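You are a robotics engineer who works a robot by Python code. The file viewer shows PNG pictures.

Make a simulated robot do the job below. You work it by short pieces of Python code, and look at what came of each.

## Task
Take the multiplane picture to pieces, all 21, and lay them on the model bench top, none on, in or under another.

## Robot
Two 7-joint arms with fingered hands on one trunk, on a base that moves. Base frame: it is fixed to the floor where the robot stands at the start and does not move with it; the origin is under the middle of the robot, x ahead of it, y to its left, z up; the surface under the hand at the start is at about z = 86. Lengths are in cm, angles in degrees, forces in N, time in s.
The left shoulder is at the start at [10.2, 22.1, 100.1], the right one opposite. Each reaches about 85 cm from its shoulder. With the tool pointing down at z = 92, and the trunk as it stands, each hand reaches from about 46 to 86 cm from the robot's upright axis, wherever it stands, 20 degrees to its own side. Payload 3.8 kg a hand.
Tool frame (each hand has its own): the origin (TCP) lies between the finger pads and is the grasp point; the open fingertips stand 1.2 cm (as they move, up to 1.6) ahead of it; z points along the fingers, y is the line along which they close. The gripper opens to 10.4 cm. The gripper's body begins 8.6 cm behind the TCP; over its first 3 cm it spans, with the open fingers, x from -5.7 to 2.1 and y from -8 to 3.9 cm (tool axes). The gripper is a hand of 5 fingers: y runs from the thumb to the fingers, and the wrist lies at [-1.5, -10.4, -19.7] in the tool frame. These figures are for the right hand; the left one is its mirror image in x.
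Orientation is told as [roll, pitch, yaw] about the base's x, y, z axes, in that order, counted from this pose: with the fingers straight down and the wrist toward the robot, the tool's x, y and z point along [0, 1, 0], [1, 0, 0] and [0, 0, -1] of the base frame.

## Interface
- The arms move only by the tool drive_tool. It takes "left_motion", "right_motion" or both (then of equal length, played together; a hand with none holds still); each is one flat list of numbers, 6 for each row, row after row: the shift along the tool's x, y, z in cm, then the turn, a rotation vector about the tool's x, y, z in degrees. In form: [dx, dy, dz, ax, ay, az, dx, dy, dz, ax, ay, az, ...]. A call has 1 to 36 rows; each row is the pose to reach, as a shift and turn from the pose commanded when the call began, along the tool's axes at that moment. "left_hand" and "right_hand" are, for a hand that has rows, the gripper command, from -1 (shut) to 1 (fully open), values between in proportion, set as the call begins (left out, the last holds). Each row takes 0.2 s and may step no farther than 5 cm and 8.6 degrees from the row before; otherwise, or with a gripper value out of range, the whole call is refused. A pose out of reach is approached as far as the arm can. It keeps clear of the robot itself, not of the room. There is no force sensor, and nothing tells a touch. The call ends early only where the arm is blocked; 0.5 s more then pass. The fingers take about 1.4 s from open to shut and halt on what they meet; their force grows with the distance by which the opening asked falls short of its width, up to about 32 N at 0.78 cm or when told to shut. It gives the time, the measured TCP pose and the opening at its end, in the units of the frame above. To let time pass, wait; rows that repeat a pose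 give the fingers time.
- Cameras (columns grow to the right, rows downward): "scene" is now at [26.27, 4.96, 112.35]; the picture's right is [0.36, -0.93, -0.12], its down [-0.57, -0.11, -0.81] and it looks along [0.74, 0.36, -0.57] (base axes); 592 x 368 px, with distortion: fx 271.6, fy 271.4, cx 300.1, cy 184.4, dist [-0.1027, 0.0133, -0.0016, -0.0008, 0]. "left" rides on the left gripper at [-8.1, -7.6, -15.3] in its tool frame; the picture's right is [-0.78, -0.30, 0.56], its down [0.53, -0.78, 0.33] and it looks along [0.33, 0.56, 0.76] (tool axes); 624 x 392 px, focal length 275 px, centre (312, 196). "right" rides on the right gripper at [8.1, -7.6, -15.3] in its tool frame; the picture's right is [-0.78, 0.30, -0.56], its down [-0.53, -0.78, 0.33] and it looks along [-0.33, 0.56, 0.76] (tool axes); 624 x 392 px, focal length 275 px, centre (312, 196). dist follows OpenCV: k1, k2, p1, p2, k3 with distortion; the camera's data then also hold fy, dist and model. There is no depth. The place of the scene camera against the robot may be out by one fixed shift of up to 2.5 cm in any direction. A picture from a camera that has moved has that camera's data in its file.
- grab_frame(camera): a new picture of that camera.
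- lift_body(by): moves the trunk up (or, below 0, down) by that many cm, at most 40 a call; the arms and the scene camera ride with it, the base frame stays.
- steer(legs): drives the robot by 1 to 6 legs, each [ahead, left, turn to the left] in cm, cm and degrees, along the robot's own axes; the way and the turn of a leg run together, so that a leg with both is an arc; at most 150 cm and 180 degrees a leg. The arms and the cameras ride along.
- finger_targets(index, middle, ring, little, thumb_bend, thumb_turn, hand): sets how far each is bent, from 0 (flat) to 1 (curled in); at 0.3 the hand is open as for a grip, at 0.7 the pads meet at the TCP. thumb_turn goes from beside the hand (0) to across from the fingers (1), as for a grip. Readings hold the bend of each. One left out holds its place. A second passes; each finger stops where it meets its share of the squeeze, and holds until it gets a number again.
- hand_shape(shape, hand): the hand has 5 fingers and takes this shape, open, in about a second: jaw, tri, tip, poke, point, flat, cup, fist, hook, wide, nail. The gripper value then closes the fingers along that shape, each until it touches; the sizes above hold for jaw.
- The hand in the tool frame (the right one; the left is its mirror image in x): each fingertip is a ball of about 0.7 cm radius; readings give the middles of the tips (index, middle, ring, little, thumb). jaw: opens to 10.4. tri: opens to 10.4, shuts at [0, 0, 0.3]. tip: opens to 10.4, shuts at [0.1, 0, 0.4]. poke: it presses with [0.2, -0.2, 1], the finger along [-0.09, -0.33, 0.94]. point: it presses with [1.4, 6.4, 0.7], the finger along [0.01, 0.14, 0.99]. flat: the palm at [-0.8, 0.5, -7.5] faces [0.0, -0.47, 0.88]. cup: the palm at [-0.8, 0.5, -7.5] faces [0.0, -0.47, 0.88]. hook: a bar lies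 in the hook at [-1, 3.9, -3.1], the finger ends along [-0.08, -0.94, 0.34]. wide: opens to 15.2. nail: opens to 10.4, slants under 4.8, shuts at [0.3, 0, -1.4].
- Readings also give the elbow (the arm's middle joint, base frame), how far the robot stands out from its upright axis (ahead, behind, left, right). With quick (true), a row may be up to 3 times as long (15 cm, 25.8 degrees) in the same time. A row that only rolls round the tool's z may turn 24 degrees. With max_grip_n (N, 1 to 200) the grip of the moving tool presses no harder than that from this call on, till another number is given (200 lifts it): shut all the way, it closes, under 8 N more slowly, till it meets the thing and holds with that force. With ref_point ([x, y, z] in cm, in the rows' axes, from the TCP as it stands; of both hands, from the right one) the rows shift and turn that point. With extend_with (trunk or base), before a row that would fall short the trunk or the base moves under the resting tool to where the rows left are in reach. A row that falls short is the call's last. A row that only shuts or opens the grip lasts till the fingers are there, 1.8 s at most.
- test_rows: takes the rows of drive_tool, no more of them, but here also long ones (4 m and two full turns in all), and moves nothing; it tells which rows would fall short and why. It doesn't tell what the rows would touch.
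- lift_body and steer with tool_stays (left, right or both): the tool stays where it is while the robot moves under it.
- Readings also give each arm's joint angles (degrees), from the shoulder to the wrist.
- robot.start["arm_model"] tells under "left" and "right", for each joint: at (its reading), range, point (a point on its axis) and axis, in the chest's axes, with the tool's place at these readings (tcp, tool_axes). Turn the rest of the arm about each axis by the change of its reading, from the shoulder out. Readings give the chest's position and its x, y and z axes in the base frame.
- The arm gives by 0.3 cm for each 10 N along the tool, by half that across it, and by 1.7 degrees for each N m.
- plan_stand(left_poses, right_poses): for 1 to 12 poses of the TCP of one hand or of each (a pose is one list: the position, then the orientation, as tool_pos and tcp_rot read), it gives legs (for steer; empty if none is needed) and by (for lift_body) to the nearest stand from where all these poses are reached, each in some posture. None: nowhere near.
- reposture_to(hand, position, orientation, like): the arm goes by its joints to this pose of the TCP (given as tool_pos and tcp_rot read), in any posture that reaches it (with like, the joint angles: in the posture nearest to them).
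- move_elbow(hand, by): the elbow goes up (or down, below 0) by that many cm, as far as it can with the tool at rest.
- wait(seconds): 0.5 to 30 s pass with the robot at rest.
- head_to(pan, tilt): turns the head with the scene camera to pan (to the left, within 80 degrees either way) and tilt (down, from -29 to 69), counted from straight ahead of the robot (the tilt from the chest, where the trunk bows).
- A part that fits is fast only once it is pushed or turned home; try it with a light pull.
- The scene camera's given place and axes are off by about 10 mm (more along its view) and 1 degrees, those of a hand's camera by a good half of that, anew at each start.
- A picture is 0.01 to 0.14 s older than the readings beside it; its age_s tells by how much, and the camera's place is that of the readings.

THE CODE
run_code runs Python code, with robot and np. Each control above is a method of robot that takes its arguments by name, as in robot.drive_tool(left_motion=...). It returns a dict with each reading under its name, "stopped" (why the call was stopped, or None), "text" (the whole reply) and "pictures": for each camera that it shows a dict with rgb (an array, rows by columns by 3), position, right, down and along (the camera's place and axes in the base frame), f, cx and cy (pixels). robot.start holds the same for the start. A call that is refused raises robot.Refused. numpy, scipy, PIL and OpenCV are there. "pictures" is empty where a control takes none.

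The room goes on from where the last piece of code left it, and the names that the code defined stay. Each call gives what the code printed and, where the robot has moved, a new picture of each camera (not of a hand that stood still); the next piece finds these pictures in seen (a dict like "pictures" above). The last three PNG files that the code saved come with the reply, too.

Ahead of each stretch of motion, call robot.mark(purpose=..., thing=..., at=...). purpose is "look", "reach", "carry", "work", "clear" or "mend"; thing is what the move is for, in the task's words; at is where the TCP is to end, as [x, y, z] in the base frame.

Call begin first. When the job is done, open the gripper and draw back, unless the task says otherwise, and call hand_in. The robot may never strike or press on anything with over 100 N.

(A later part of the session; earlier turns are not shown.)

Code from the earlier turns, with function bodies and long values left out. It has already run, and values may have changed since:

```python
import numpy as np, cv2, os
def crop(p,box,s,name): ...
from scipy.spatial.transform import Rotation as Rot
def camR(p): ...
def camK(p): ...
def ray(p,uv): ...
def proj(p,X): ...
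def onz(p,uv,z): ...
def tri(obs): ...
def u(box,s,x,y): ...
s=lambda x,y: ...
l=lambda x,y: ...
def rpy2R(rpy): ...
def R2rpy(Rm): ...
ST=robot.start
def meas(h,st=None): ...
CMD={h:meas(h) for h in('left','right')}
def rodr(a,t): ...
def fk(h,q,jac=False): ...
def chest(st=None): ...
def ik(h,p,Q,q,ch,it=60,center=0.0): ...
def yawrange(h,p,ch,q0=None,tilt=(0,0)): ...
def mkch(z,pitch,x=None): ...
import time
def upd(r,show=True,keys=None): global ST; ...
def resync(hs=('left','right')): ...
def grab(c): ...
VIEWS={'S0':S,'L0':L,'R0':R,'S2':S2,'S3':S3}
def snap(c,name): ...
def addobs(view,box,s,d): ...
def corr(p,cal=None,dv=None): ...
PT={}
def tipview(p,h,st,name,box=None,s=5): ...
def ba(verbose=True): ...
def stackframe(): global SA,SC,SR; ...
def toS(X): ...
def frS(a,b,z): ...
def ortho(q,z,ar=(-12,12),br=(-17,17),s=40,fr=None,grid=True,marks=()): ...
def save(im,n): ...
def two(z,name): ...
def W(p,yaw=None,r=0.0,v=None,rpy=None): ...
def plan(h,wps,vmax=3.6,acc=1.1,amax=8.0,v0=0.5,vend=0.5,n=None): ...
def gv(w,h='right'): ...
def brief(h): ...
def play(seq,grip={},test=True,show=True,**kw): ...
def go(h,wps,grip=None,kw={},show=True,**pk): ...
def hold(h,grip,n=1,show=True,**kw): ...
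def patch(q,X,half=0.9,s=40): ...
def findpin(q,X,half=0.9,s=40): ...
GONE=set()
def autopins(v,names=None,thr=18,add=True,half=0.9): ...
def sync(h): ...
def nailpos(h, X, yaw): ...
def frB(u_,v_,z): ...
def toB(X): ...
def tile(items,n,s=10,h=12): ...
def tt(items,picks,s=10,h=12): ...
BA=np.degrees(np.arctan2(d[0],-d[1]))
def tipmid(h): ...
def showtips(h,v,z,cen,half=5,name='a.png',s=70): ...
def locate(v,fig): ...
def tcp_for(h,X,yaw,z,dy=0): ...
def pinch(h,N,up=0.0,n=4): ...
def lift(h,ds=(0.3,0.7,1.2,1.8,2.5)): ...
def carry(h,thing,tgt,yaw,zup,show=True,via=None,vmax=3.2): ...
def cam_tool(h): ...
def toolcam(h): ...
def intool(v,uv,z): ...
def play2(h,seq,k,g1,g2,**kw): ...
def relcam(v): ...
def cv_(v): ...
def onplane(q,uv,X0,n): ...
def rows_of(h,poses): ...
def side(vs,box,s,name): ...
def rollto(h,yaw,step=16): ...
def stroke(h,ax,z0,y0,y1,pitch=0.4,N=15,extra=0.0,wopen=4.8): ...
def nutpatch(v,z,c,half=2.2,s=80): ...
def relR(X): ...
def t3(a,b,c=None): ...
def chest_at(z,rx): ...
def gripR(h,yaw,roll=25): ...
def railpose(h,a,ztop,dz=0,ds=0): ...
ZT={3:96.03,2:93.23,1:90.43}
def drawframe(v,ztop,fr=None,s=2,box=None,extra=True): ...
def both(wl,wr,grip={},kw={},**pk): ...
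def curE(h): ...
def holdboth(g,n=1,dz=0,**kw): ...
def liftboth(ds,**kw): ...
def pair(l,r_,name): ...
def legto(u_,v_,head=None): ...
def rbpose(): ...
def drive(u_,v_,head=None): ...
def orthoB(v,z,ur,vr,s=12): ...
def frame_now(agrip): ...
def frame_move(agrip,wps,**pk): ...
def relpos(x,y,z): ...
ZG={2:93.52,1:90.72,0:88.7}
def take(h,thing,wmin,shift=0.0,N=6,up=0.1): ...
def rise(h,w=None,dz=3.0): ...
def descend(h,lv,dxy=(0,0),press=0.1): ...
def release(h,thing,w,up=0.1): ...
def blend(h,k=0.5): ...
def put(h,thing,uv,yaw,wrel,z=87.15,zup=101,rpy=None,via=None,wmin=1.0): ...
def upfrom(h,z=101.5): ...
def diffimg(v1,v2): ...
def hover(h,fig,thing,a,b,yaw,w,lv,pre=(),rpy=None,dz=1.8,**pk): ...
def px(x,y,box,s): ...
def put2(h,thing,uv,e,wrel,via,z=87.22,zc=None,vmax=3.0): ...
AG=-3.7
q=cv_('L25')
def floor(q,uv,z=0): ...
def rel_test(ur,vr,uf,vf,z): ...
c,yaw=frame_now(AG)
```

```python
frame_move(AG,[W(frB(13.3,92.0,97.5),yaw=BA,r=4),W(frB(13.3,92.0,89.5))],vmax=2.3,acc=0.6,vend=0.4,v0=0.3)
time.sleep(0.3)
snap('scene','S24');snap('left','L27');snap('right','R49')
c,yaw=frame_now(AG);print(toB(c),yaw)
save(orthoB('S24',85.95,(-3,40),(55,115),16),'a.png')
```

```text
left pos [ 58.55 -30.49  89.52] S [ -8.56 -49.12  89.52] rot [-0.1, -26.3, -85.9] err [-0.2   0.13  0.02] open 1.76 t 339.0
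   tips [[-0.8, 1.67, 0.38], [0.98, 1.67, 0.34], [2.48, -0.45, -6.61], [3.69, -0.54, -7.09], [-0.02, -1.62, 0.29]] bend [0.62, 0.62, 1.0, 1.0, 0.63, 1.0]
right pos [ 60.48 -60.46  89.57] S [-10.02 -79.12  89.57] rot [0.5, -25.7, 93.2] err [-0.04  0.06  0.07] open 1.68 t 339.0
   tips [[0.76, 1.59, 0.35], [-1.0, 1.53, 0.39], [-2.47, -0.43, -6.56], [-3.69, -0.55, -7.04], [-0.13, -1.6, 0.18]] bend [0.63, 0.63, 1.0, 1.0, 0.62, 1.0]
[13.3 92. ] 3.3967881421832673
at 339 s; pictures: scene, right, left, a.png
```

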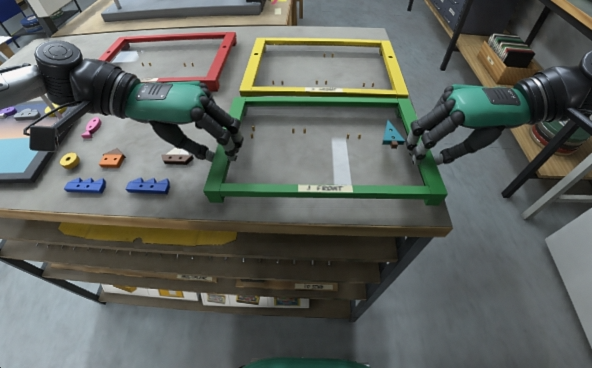

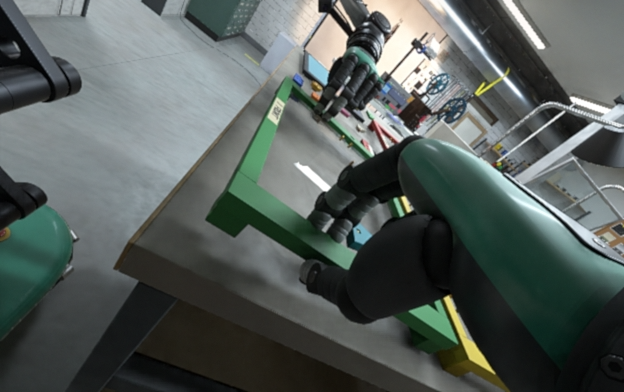

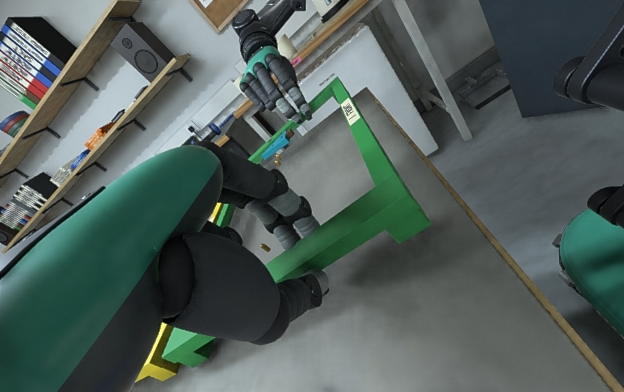

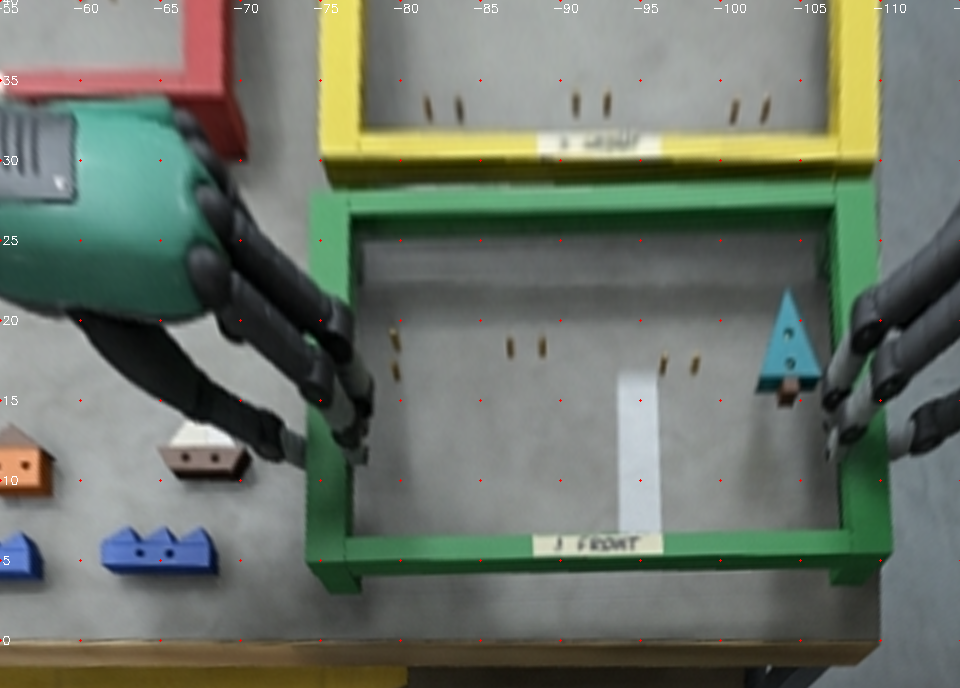

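```python
liftboth((-0.35,-0.65,-0.9,-1.1,-1.25))
robot.mark(purpose='clear',thing='green frame',at=list((CMD['right'][0]+[0,0,4]).round(1)))
holdboth(gv(3.6),n=3,dz=0.1,max_grip_n=200)
assert min(ST['left_opening'],ST['right_opening'])>3.0
liftboth((0.4,1.2,2.4,3.8,5.0))
time.sleep(0.3)
snap('scene','S25');snap('left','L28');snap('right','R50')
save(orthoB('S25',88.75,(-3,40),(55,115),16),'a.png')
```

```text
left pos [ 58.67 -30.48  88.41] S [ -8.44 -49.13  88.41] rot [0.2, -26.3, -86.2] err [-0.08  0.14  0.16] open 1.76 t 340.2
   tips [[-0.8, 1.67, 0.38], [0.98, 1.67, 0.34], [2.48, -0.45, -6.61], [3.69, -0.54, -7.09], [-0.02, -1.62, 0.29]] bend [0.62, 0.62, 1.0, 1.0, 0.63, 1.0]
right pos [ 60.38 -60.63  88.48] S [-10.14 -79.28  88.48] rot [0.2, -25.7, 93.3] err [-0.14 -0.11  0.23] open 1.67 t 340.2
   tips [[0.76, 1.59, 0.35], [-1.0, 1.53, 0.39], [-2.47, -0.43, -6.56], [-3.69, -0.55, -7.04], [-0.13, -1.6, 0.18]] bend [0.63, 0.63, 1.0, 1.0, 0.62, 1.0]
left pos [ 58.66 -30.48  88.43] S [ -8.45 -49.13  88.43] rot [0.0, -26.2, -86.2] err [-0.09  0.14  0.08] open 3.54 t 342.1
   tips [[-0.86, 2.37, 0.41], [0.92, 2.46, 0.41], [2.49, -0.73, -5.52], [3.74, -0.7, -6.2], [-0.03, -2.6, 0.36]] bend [0.56, 0.56, 0.95, 0.96, 0.56, 1.0]
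right pos [ 60.38 -60.64  88.51] S [-10.14 -79.29  88.51] rot [0.4, -25.8, 93.2] err [-0.14 -0.12  0.16] open 3.62 t 342.1
   tips [[0.8, 2.46, 0.58], [-0.88, 2.49, 0.4], [-2.51, -0.66, -5.61], [-3.59, -0.76, -6.19], [0.05, -2.59, 0.3]] bend [0.56, 0.56, 0.95, 0.96, 0.55, 1.0]
left pos [ 58.56 -30.65  93.43] S [ -8.56 -49.28  93.43] rot [0.0, -26.2, -86.2] err [-0.19 -0.03  0.08] open 3.54 t 343.6
   tips [[-0.86, 2.37, 0.41], [0.92, 2.46, 0.41], [2.49, -0.73, -5.52], [3.62, -0.93, -6.13], [-0.03, -2.6, 0.36]] bend [0.56, 0.56, 0.95, 0.96, 0.56, 1.0]
right pos [ 60.45 -60.65  93.56] S [-10.07 -79.31  93.56] rot [0.2, -25.7, 93.3] err [-0.07 -0.13  0.21] open 3.62 t 343.6
   tips [[0.8, 2.46, 0.58], [-0.88, 2.49, 0.4], [-2.51, -0.66, -5.61], [-3.6, -0.88, -6.22], [0.05, -2.59, 0.3]] bend [0.56, 0.56, 0.95, 0.96, 0.55, 1.0]
at 344 s; pictures: scene, right, left, a.png
```

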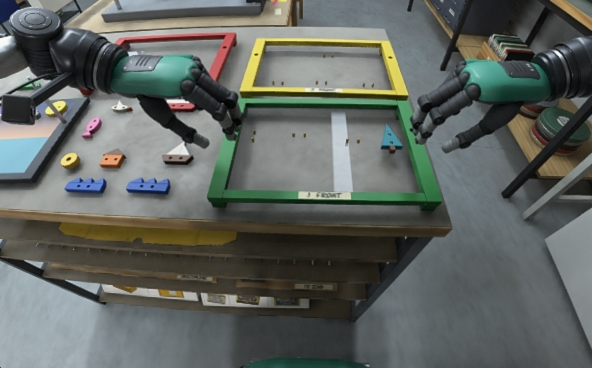

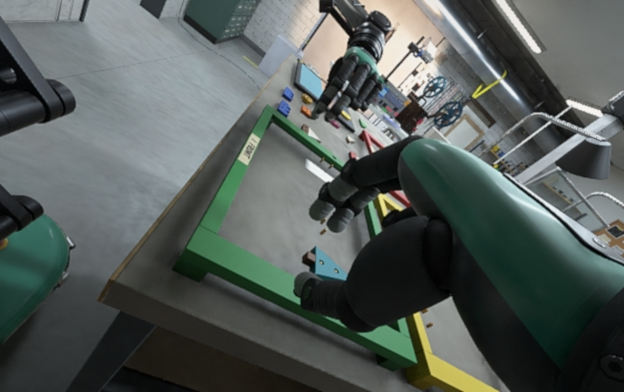

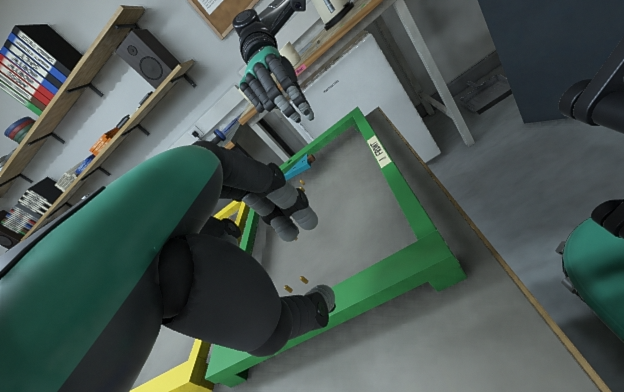

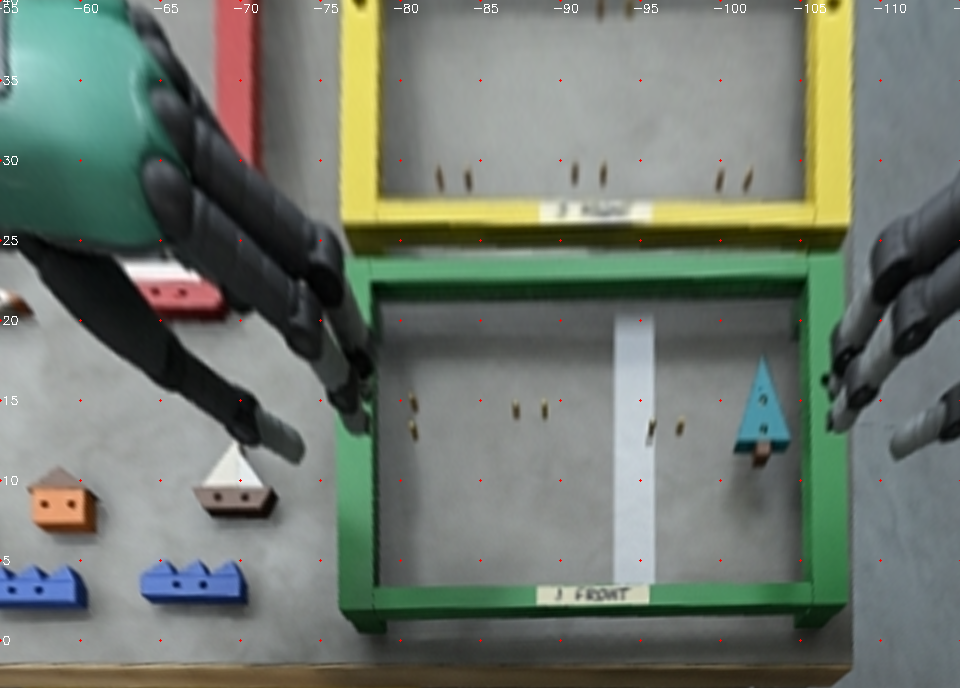

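```python
PT['tree1']=frB(15.1,102.7,88.85);PT['tree2']=frB(13.3,102.7,88.85)
for v_ in('R50','S25'):
    for k in('tree1','tree2'):
        r_=findpin(cv_(v_),PT[k]);print(v_,k,None if r_ is None else (r_[0],r_[1],toB(PT[k]+r_[2])))
tg=frB(13.3+1.1,102.7-0.15,89.05)
robot.mark(purpose='reach',thing='tree',at=list(tg.round(1)))
upd(robot.hand_shape(shape='tip',hand='right'),False)
upd(robot.hand_shape(shape='tip',hand='left'),False)
both([W(frB(19,75.5,101.5),rpy=[0,0,BA])],[W(tg+[0,0,4.0],rpy=[0,0,BA+90],r=1.5),W(tg+[0,0,1.8])],grip={'left':gv(4.2,'left'),'right':gv(3.0,'right')})
time.sleep(0.4);snap('right','Rh_tree')
for k in('tree1','tree2'):
    r_=findpin(cv_('Rh_tree'),PT[k]);print(k,None if r_ is None else (r_[0],r_[1],toB(PT[k]+r_[2])))
def showB(h,v,z,cen,half=5,name='a.png',s=70):
    q=cv_(v);tp,tR=VIEWS[v]['tool'];T=tp+np.array(ST[h+'_fingertips'])@tR.T
    ms=[(toB(T[i])[0],-toB(T[i])[1],0.7) for i in(0,4)];print('tips in B',[toB(T[i]) for i in(0,4)],T[[0,4],2])
    save(ortho(q,z,(cen[0]-half,cen[0]+half),(-cen[1]-half*1.4,-cen[1]+half*1.4),s,fr=lambda a,b,z_:frB(a,-b,z_),marks=ms),name)
showB('right','Rh_tree',88.83,(14.4,102.7))
```

```text
R50 tree1 (array([335.72, 270.6 ]), 51.373321533203125, array([ 15.27, 102.67]))
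R50 tree2 (array([320.95, 261.99]), 59.74296569824219, array([ 13.47, 102.69]))
S25 tree1 (array([388.87, 134.08]), 21.624591827392578, array([ 14.87, 102.64]))
S25 tree2 (array([390.87, 142.6 ]), 13.207952499389648, array([ 12.95, 102.64]))
left pos [ 67.89 -28.55 101.52] S [  0.94 -48.25 101.52] rot [-0.1, 0.2, 3.1] err [-0.15 -0.01  0.02] open 4.08 t 348.8
   tips ([0.03, 2.79, 0.38], [0.03, -2.82, 0.33]) bend [0.54, 0.93, 0.95, 0.96, 0.55, 1.0]
right pos [ 65.04 -55.91  90.98] S [ -4.97 -75.11  90.98] rot [-0.1, 0.1, 93.5] err [-0.01 -0.09  0.13] open 2.96 t 348.8
   tips ([0.04, 2.22, 0.33], [-0.05, -2.29, 0.3]) bend [0.58, 0.93, 0.95, 0.96, 0.59, 1.0]
tree1 (array([310.47, 258.33]), 126.0115966796875, array([ 15.1 , 102.72]))
tree2 (array([290.72, 246.84]), 113.62396240234375, array([ 13.33, 102.75]))
tips in B [array([ 14.34, 100.42]), array([ 14.44, 104.93])] [90.65 90.68]
at 349 s; pictures: scene, right, left, a.png
```

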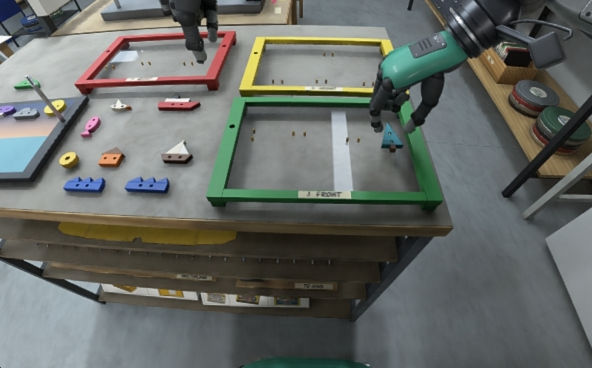

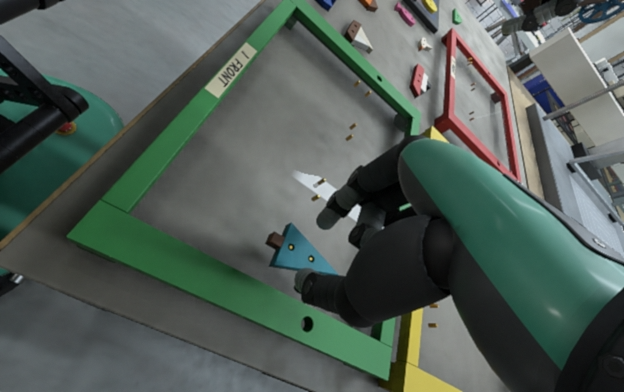

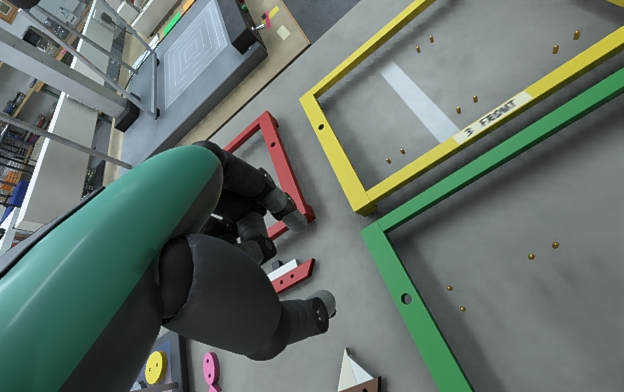

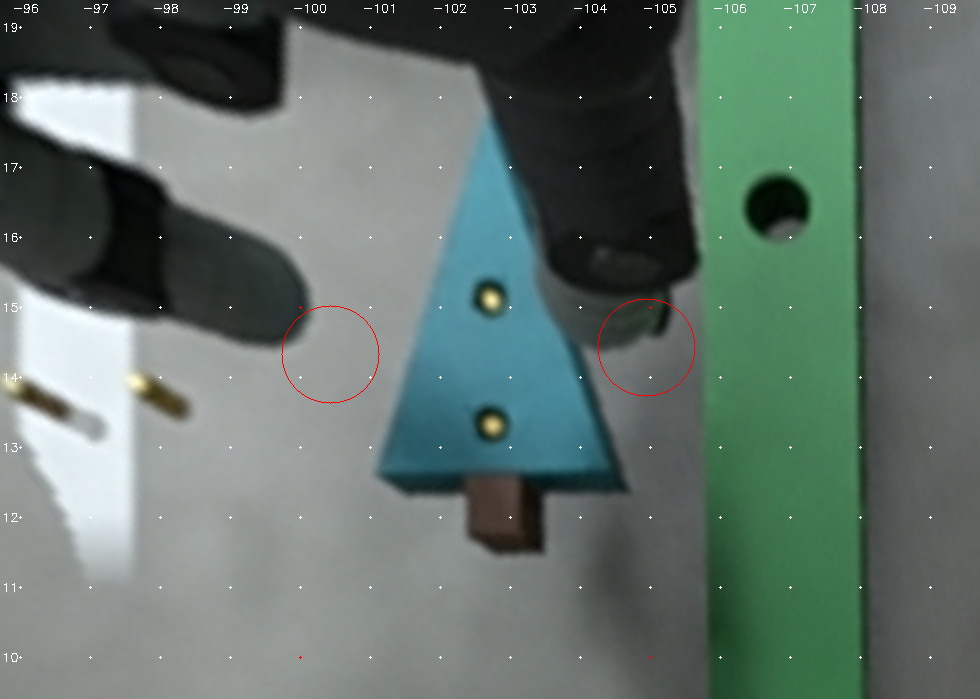

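```python
h='right'
p=CMD[h][0]+(frB(0.05,-0.15,0)-frB(0,0,0))
go(h,[W([p[0],p[1],90.0],r=0.3),W([p[0],p[1],88.9],v=0.45)],vend=0.25,v0=0.3)
print(toB(ST['right_tool_pos']))
assert ST['right_tool_pos'][2]<89.3,'high'
take(h,'tree',1.4,shift=-0.1,up=0.03)
print(toB(ST['right_tool_pos']))
```

```text
right pos [ 65.03 -55.67  89.27] S [ -4.96 -74.87  89.27] rot [-0.1, 0.0, 93.5] err [-0.06 -0.01  0.37] open 3.01 t 350.1
   tips ([0.12, 2.17, 0.4], [-0.05, -2.29, 0.3]) bend [0.58, 0.93, 0.95, 0.96, 0.59, 1.0]
[ 14.39 102.4 ]
right pos [ 65.07 -55.76  89.29] S [ -4.93 -74.97  89.29] rot [-0.1, 0.0, 93.5] err [-0.03  0.    0.36] open 1.94 t 351.4
   tips ([0.03, 1.47, 0.44], [0.01, -1.78, 0.32]) bend [0.64, 0.95, 0.98, 0.99, 0.62, 1.0]
right pos [ 65.   -55.77  91.12] S [ -5.   -74.97  91.12] rot [-0.1, 0.1, 93.5] err [-0.1  -0.01  0.19] open 1.85 t 352.8
   tips ([0.01, 1.57, 0.36], [0.01, -1.78, 0.32]) bend [0.62, 0.98, 0.99, 1.0, 0.63, 1.0]
[ 14.35 102.5 ]
at 353 s; pictures: scene, right, a.png
```

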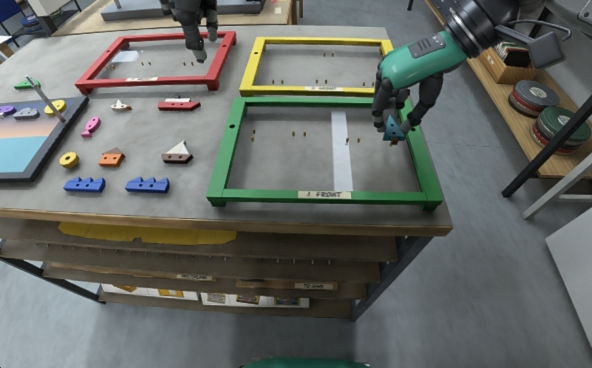

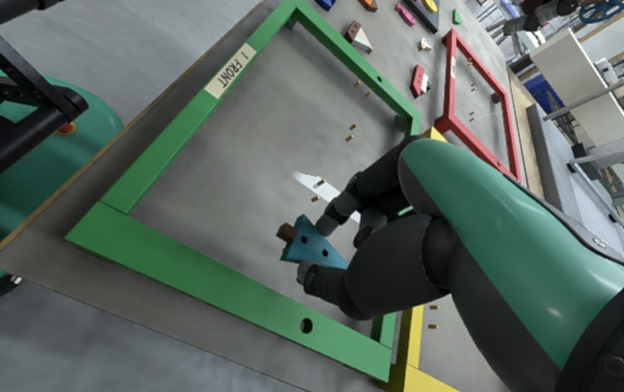

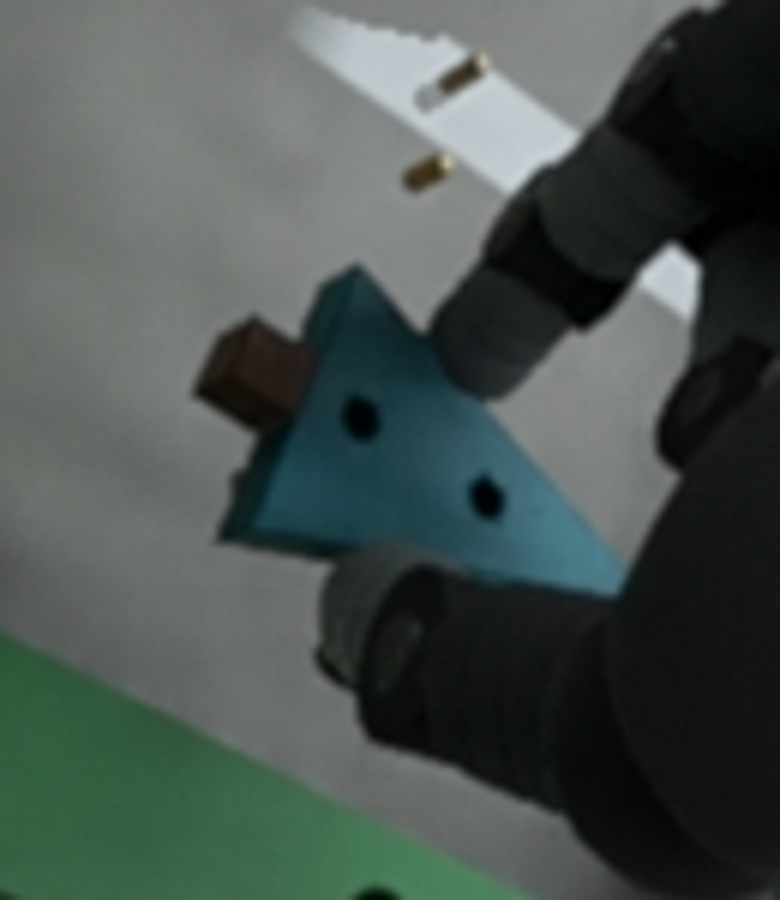

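```python
GONE.add('tree')
tgt=frB(17.6,55.0,87.25)
robot.mark(purpose='carry',thing='tree',at=list(tgt.round(1)))
drive(-33.0,44.8)
assert ST['right_opening']>1.3,'lost'
print(toB(CMD['right'][0]))
e=curE('right')
go('right',[W(tgt+[0,0,1.4],r=0.8),W(tgt,v=0.5)],vend=0.25,vmax=2.0)
assert ST['right_opening']>1.3,'lost'
release('right','tree',4.0,up=0.08)
time.sleep(0.2);snap('right','put_tree');snap('scene','S26');snap('left','L29')
crop(VIEWS['put_tree'],(234,160,384,330),5,'b.png')
save(ortho(cv_('L29'),88.5,(0,12),(-17,17),36),'a.png')
```

```text
leg [3.33, 47.23, -0.1]
robot [14.39, -0.48, 3.5] [-32.89  44.31] stopped None
left pos [ 68.16  18.96 101.56] S [  6.57  -1.07 101.56] rot [-0.3, 0.1, 3.1] err [0. 0. 0.] open 4.08 t 356.1
   tips ([0.03, 2.79, 0.38], [0.03, -2.82, 0.33]) bend [0.54, 0.93, 0.95, 0.96, 0.55, 1.0]
right pos [65.38 -8.24 91.13] S [  0.74 -27.79  91.13] rot [-0.1, 0.1, 93.6] err [0. 0. 0.] open 1.85 t 356.1
   tips ([0.04, 1.66, 0.34], [0.01, -1.78, 0.32]) bend [0.62, 0.97, 0.99, 1.0, 0.63, 1.0]
[17.55 55.08]
right pos [65.56 -8.37 87.31] S [  0.9  -27.94  87.31] rot [-0.1, 0.1, 93.6] err [ 0.13 -0.21  0.06] open 1.85 t 357.2
   tips ([0.04, 1.66, 0.34], [0.01, -1.78, 0.32]) bend [0.62, 0.97, 0.99, 1.0, 0.63, 1.0]
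right pos [65.49 -8.37 87.3 ] S [  0.83 -27.93  87.3 ] rot [-0.1, 0.1, 93.6] err [ 0.06 -0.21 -0.03] open 3.98 t 359.2
   tips ([0.09, 2.71, 0.41], [-0.07, -2.89, 0.33]) bend [0.54, 0.93, 0.95, 0.96, 0.55, 1.0]
at 359 s; pictures: scene, right, left, b.png, a.png
```

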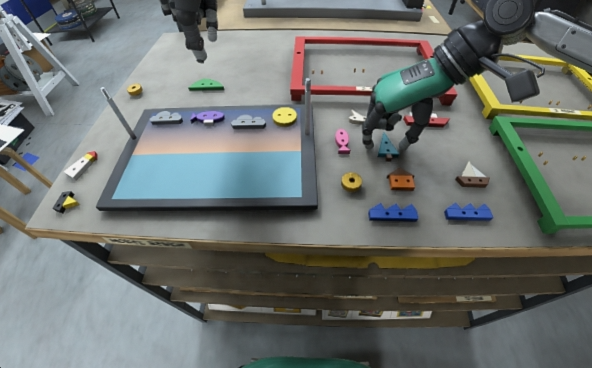

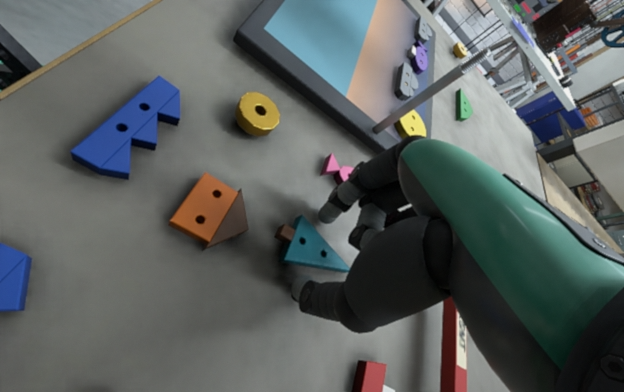

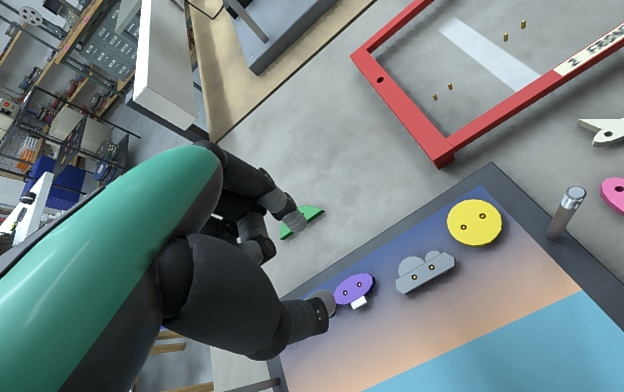

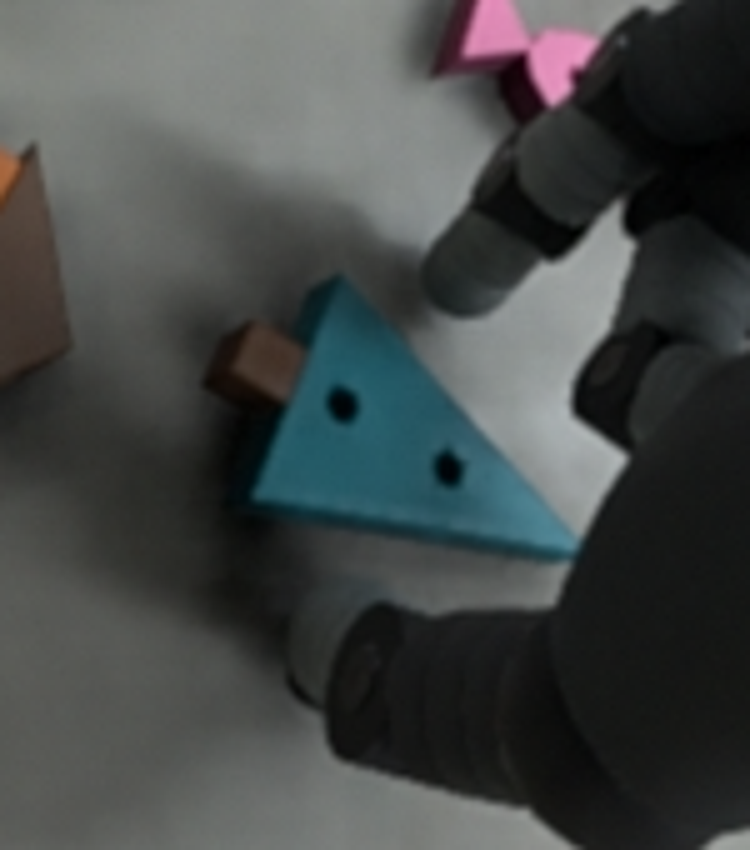

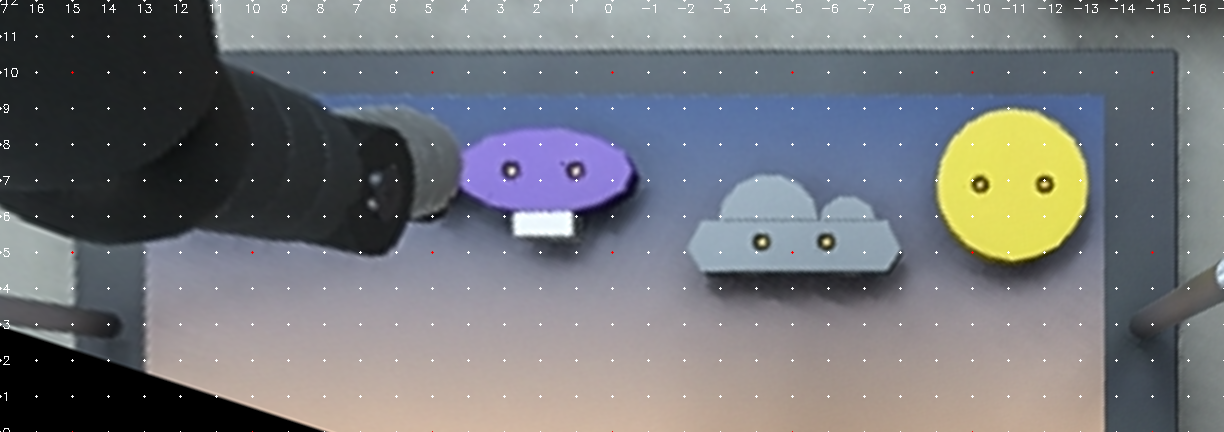

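```python
save(orthoB('S26',86.9,(24,52),(0,44),22),'b.png')
tg=frS(6.95,1.9,ZG[0]);robot.mark(purpose='reach',thing='airship',at=list(tg.round(1)))
p=CMD['right'][0].copy()
both([W(tg+[0,0,6],rpy=[0,0,SA],r=3),W(tg+[0,0,1.8])],[W(p+[0,0,4],r=2),W(frB(10,65,100))],grip={'left':gv(4.1,'left')})
h='left';time.sleep(0.4);v='Lh_air';snap(h,v);off=locate(v,'air')
m=toS(ST[h+'_tool_pos']);print('target - tool',np.array([6.95,1.9])+((off@SR)[:2] if off is not None else 0)-m[:2])
showtips(h,v,88.5,(6.95,1.9))
snap('scene','S27');crop(VIEWS['S27'],(140,90,310,140),7,'c.png')
```

```text
left pos [68.38 22.   90.49] S [ 7.13  1.92 90.49] rot [-0.1, 0.2, 6.1] err [ 0.18  0.04 -0.01] open 4.08 t 361.4
   tips ([0.03, 2.79, 0.38], [0.03, -2.82, 0.33]) bend [0.54, 0.93, 0.95, 0.96, 0.55, 1.0]
right pos [ 58.51 -18.68  99.91] S [ -7.26 -37.38  99.91] rot [-0.1, 0.0, 93.6] err [ 0.08 -0.09 -0.09] open 3.98 t 361.4
   tips ([0.09, 2.71, 0.41], [-0.07, -2.89, 0.33]) bend [0.54, 0.93, 0.95, 0.96, 0.55, 1.0]
air pin offsets [array([ 0.15, -0.05]), array([ 0.15, -0.02])]
target - tool [-0.03 -0.06]
tips in S [array([ 9.92,  1.93, 90.1 ]), array([ 4.31,  1.97, 90.17])]
at 361 s; pictures: scene, right, left, b.png, a.png, c.png
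```

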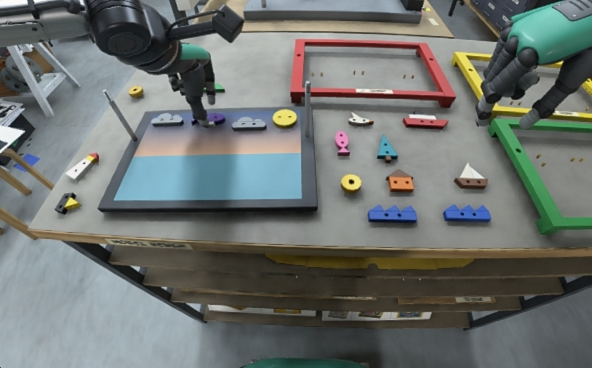

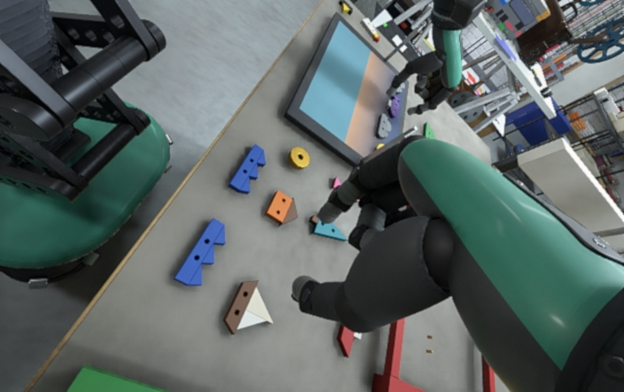

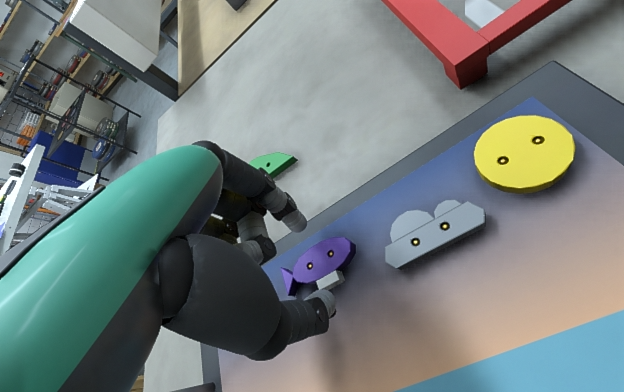

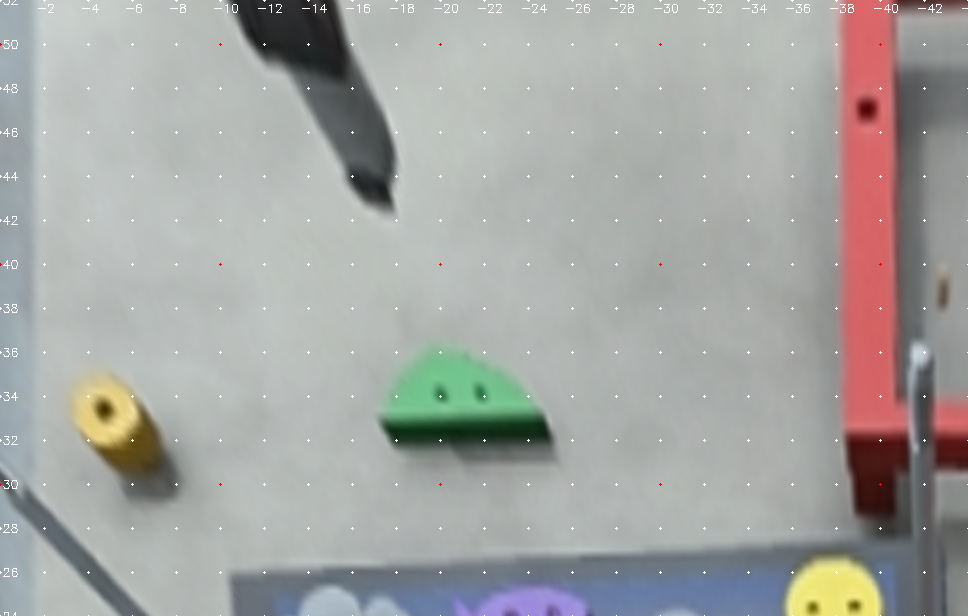

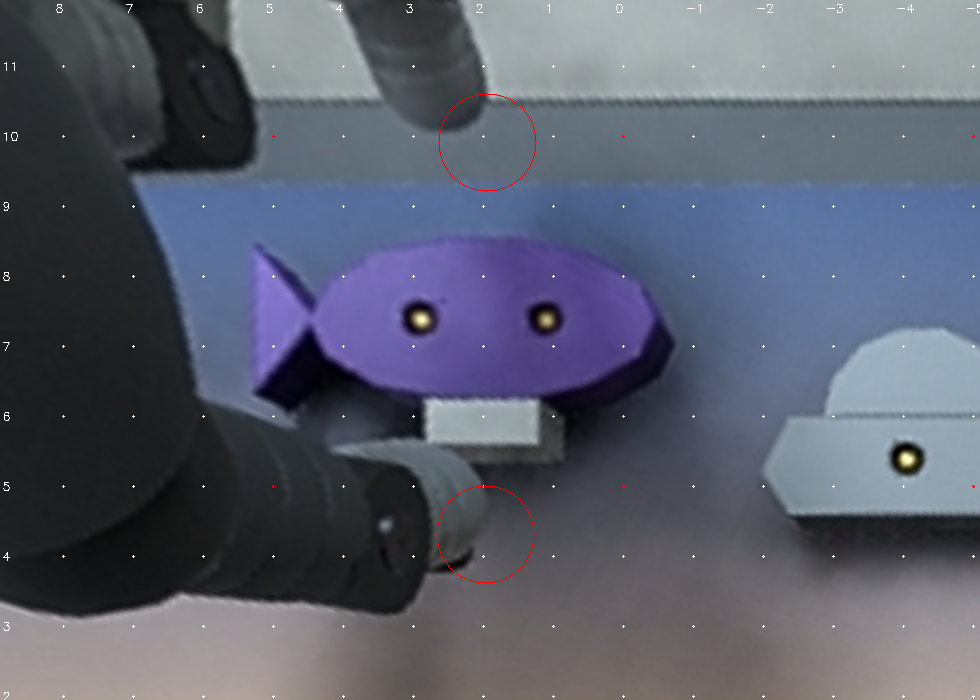

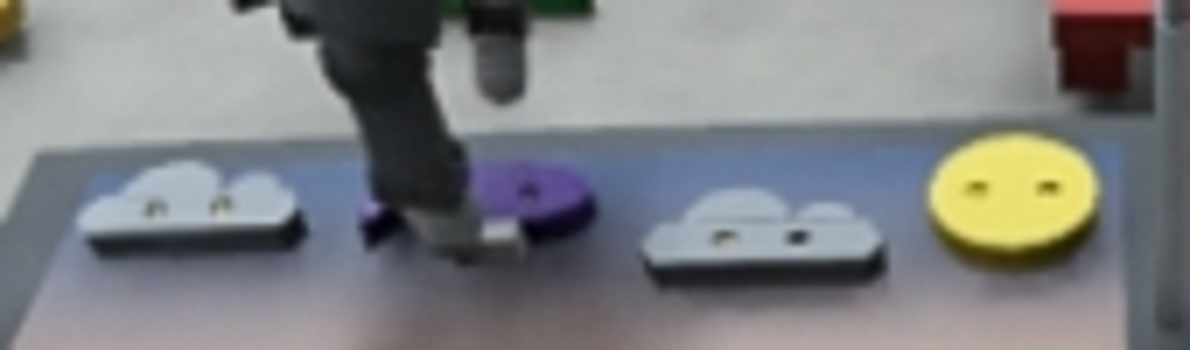

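```python
descend('left',0,(-0.03,0.1),0.05)
take('left','airship',2.2,up=0.03)
```

```text
left pos [68.38 21.99 88.81] S [ 7.13  1.91 88.81] rot [-0.1, 0.1, 6.1] err [ 0.22 -0.06  0.16] open 4.07 t 362.3
   tips ([0.03, 2.72, 0.44], [0.03, -2.82, 0.33]) bend [0.54, 0.93, 0.95, 0.96, 0.55, 1.0]
left pos [68.37 22.03 88.83] S [ 7.12  1.95 88.83] rot [-0.1, 0.0, 6.2] err [ 0.21 -0.02  0.15] open 2.37 t 364.2
   tips ([-0.02, 1.93, 0.35], [-0.02, -2.14, 0.34]) bend [0.6, 0.98, 1.0, 1.0, 0.61, 1.0]
left pos [68.28 22.04 90.79] S [ 7.03  1.97 90.79] rot [-0.2, 0.2, 6.2] err [ 0.12 -0.01  0.11] open 2.32 t 365.5
   tips ([-0.02, 1.93, 0.35], [-0.02, -2.14, 0.34]) bend [0.6, 1.0, 1.0, 1.0, 0.61, 1.0]
at 366 s; pictures: scene, left, a.png
```

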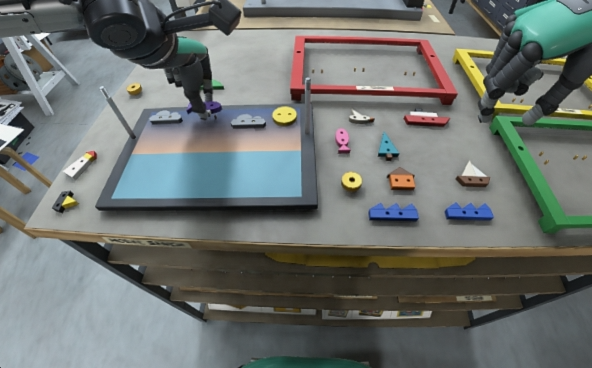

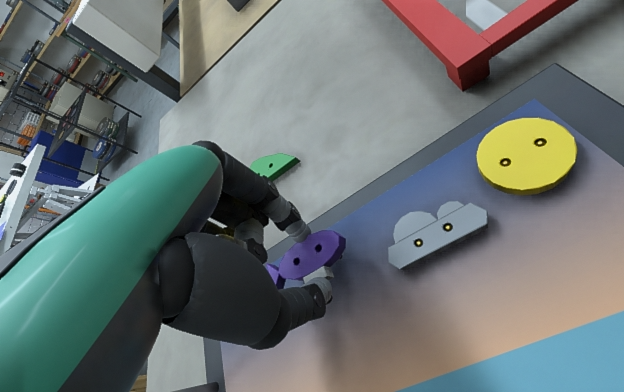

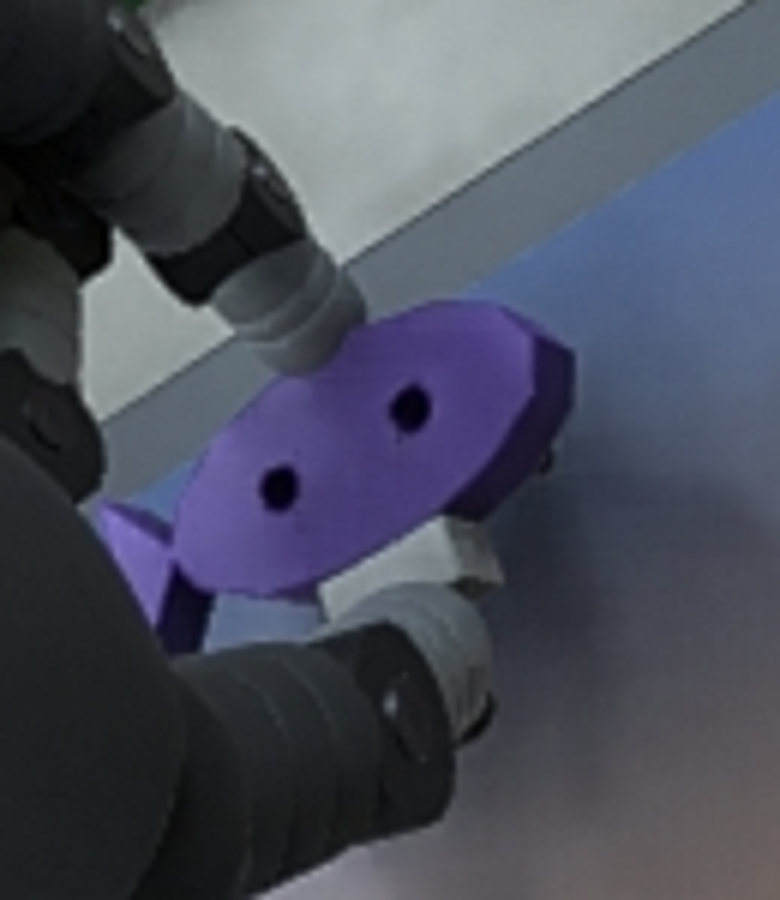

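```python
GONE.add('air')
put2('left','airship',(41.5,20.5),[0,0,BA],4.5,[],z=87.22,zc=90.7)
```

```text
left pos [87.12 27.79 87.24] S [26.4   5.56 87.24] rot [0.1, -0.1, 3.6] err [-0.12  0.1   0.02] open 2.32 t 368.2
   tips ([-0.02, 1.93, 0.35], [-0.02, -2.14, 0.34]) bend [0.6, 1.0, 1.0, 1.0, 0.61, 1.0]
left pos [87.17 27.79 87.25] S [26.45  5.56 87.25] rot [0.1, -0.1, 3.6] err [-0.07  0.1  -0.05] open 4.33 t 369.9
   tips ([-0.07, 2.93, 0.45], [-0.03, -3.22, 0.25]) bend [0.52, 0.93, 0.95, 0.96, 0.53, 1.0]
at 370 s; pictures: scene, left, b.png
```

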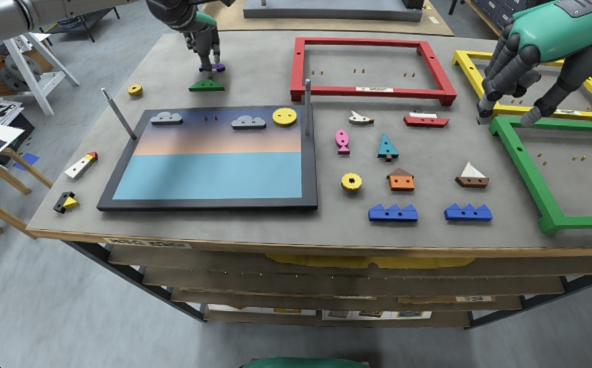

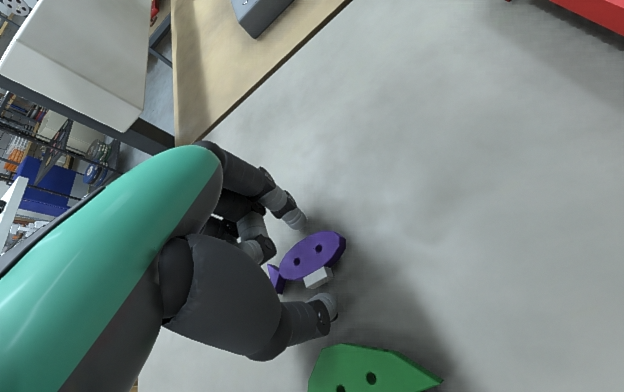

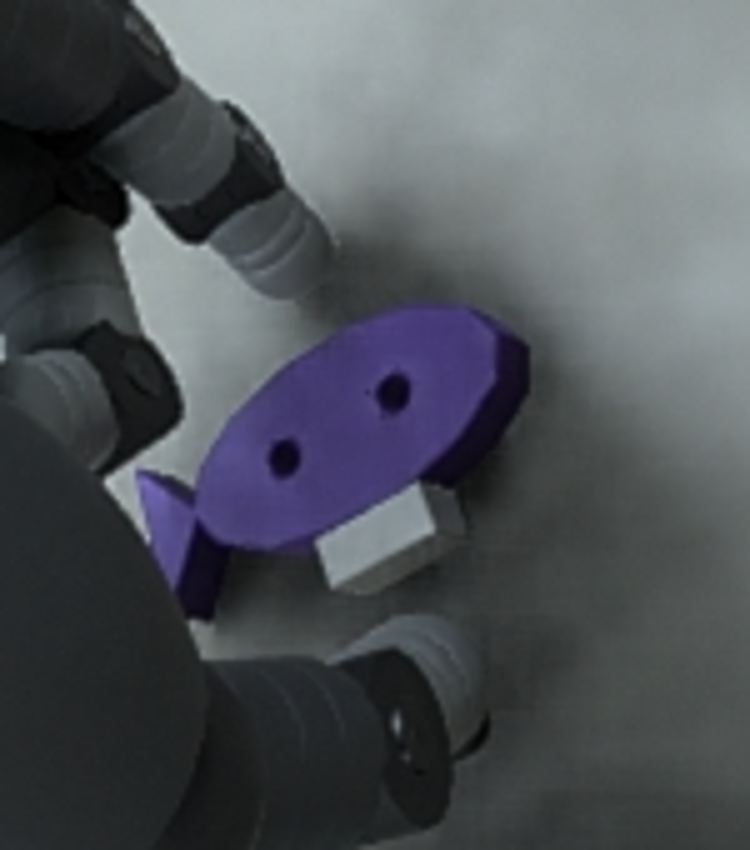

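```python
def hoverlow(h,fig,thing,a,b,w,rpy=None,zc=92.0,via=()):
    tg=frS(a,b,ZG[0]);robot.mark(purpose='reach',thing=thing,at=list(tg.round(1)))
    p=CMD[h][0].copy();e=rpy if rpy is not None else [0,0,SA]
    go(h,[W(p+[0,0,1.6],r=0.3),W([p[0],p[1],zc],r=2.5)]+list(via)+[W([tg[0],tg[1],zc],rpy=e,r=1.2),W(tg+[0,0,1.8])],grip=gv(w,h))
    time.sleep(0.4);v='Lh_'+fig;snap(h,v);off=locate(v,fig)
    m=toS(ST[h+'_tool_pos']);print('target - tool',np.array([a,b])+((off@SR)[:2] if off is not None else 0)-m[:2])
    showtips(h,v,88.5,(a,b));return v
hoverlow('left','cloudR','right cloud',5.85,-4.45,4.0)
```

```text
left pos [67.91 15.6  90.51] S [ 5.94 -4.38 90.51] rot [0.1, 0.1, 6.6] err [0.08 0.08 0.01] open 4.12 t 373.2
   tips ([0.0, 2.77, 0.39], [-0.04, -2.78, 0.24]) bend [0.54, 0.93, 0.95, 0.96, 0.54, 1.0]
cloudR pin offsets [array([ 0.13, -0.08]), array([ 0.13, -0.08])]
target - tool [ 0.03 -0.14]
tips in S [array([ 8.71, -4.38, 90.12]), array([ 3.16, -4.43, 90.27])]
at 373 s; pictures: scene, left, a.png
```

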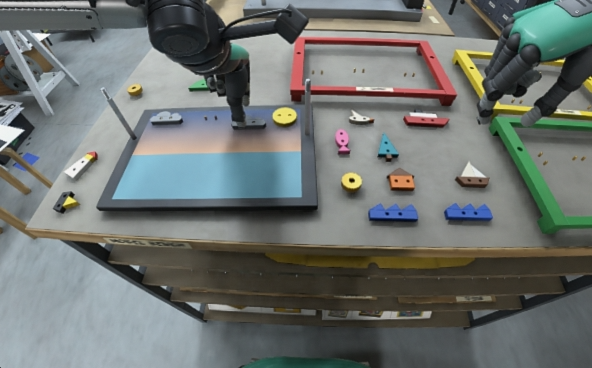

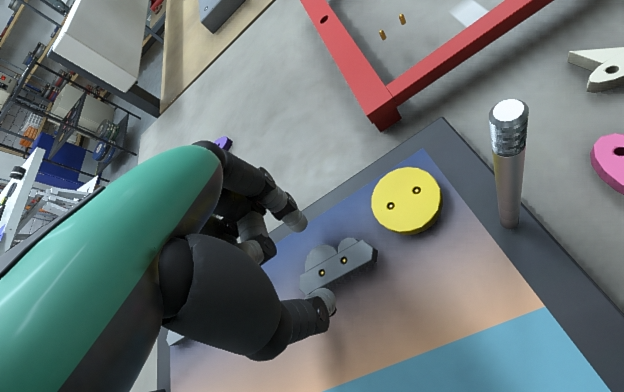

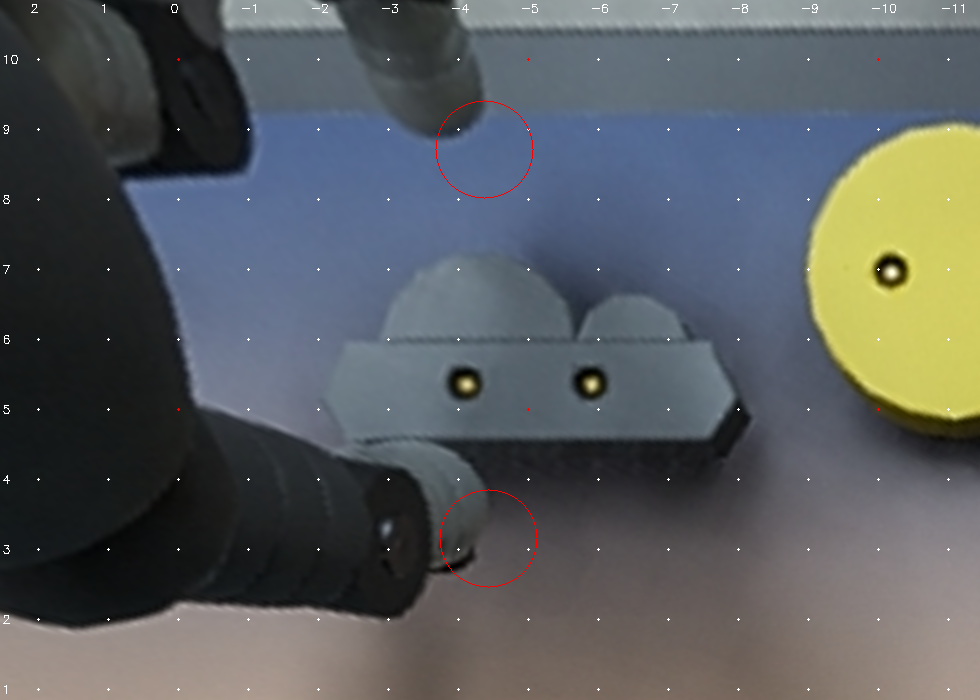

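```python
descend('left',0,(-0.03,-0.03),0.05)
take('left','right cloud',1.9,up=0.03)
```

```text
left pos [67.86 15.44 88.86] S [ 5.87 -4.54 88.86] rot [0.1, 0.0, 6.6] err [ 0.06 -0.05  0.21] open 4.12 t 374.3
   tips ([0.0, 2.77, 0.39], [-0.04, -2.78, 0.24]) bend [0.54, 0.93, 0.95, 0.96, 0.54, 1.0]
left pos [68.11 15.41 88.93] S [ 6.12 -4.59 88.93] rot [0.2, -0.5, 6.6] err [ 0.31 -0.08  0.25] open 2.2 t 375.6
   tips ([-0.02, 1.72, 0.48], [-0.01, -2.33, 0.33]) bend [0.61, 0.93, 0.95, 0.96, 0.58, 1.0]
left pos [67.9  15.44 90.65] S [ 5.91 -4.54 90.65] rot [0.2, -0.1, 6.6] err [ 0.1  -0.05 -0.03] open 1.11 t 376.9
   tips ([-0.27, 0.34, 0.14], [-0.03, -1.2, 0.08]) bend [0.72, 0.99, 1.0, 1.0, 0.64, 1.0]
at 377 s; pictures: scene, left, a.png
```

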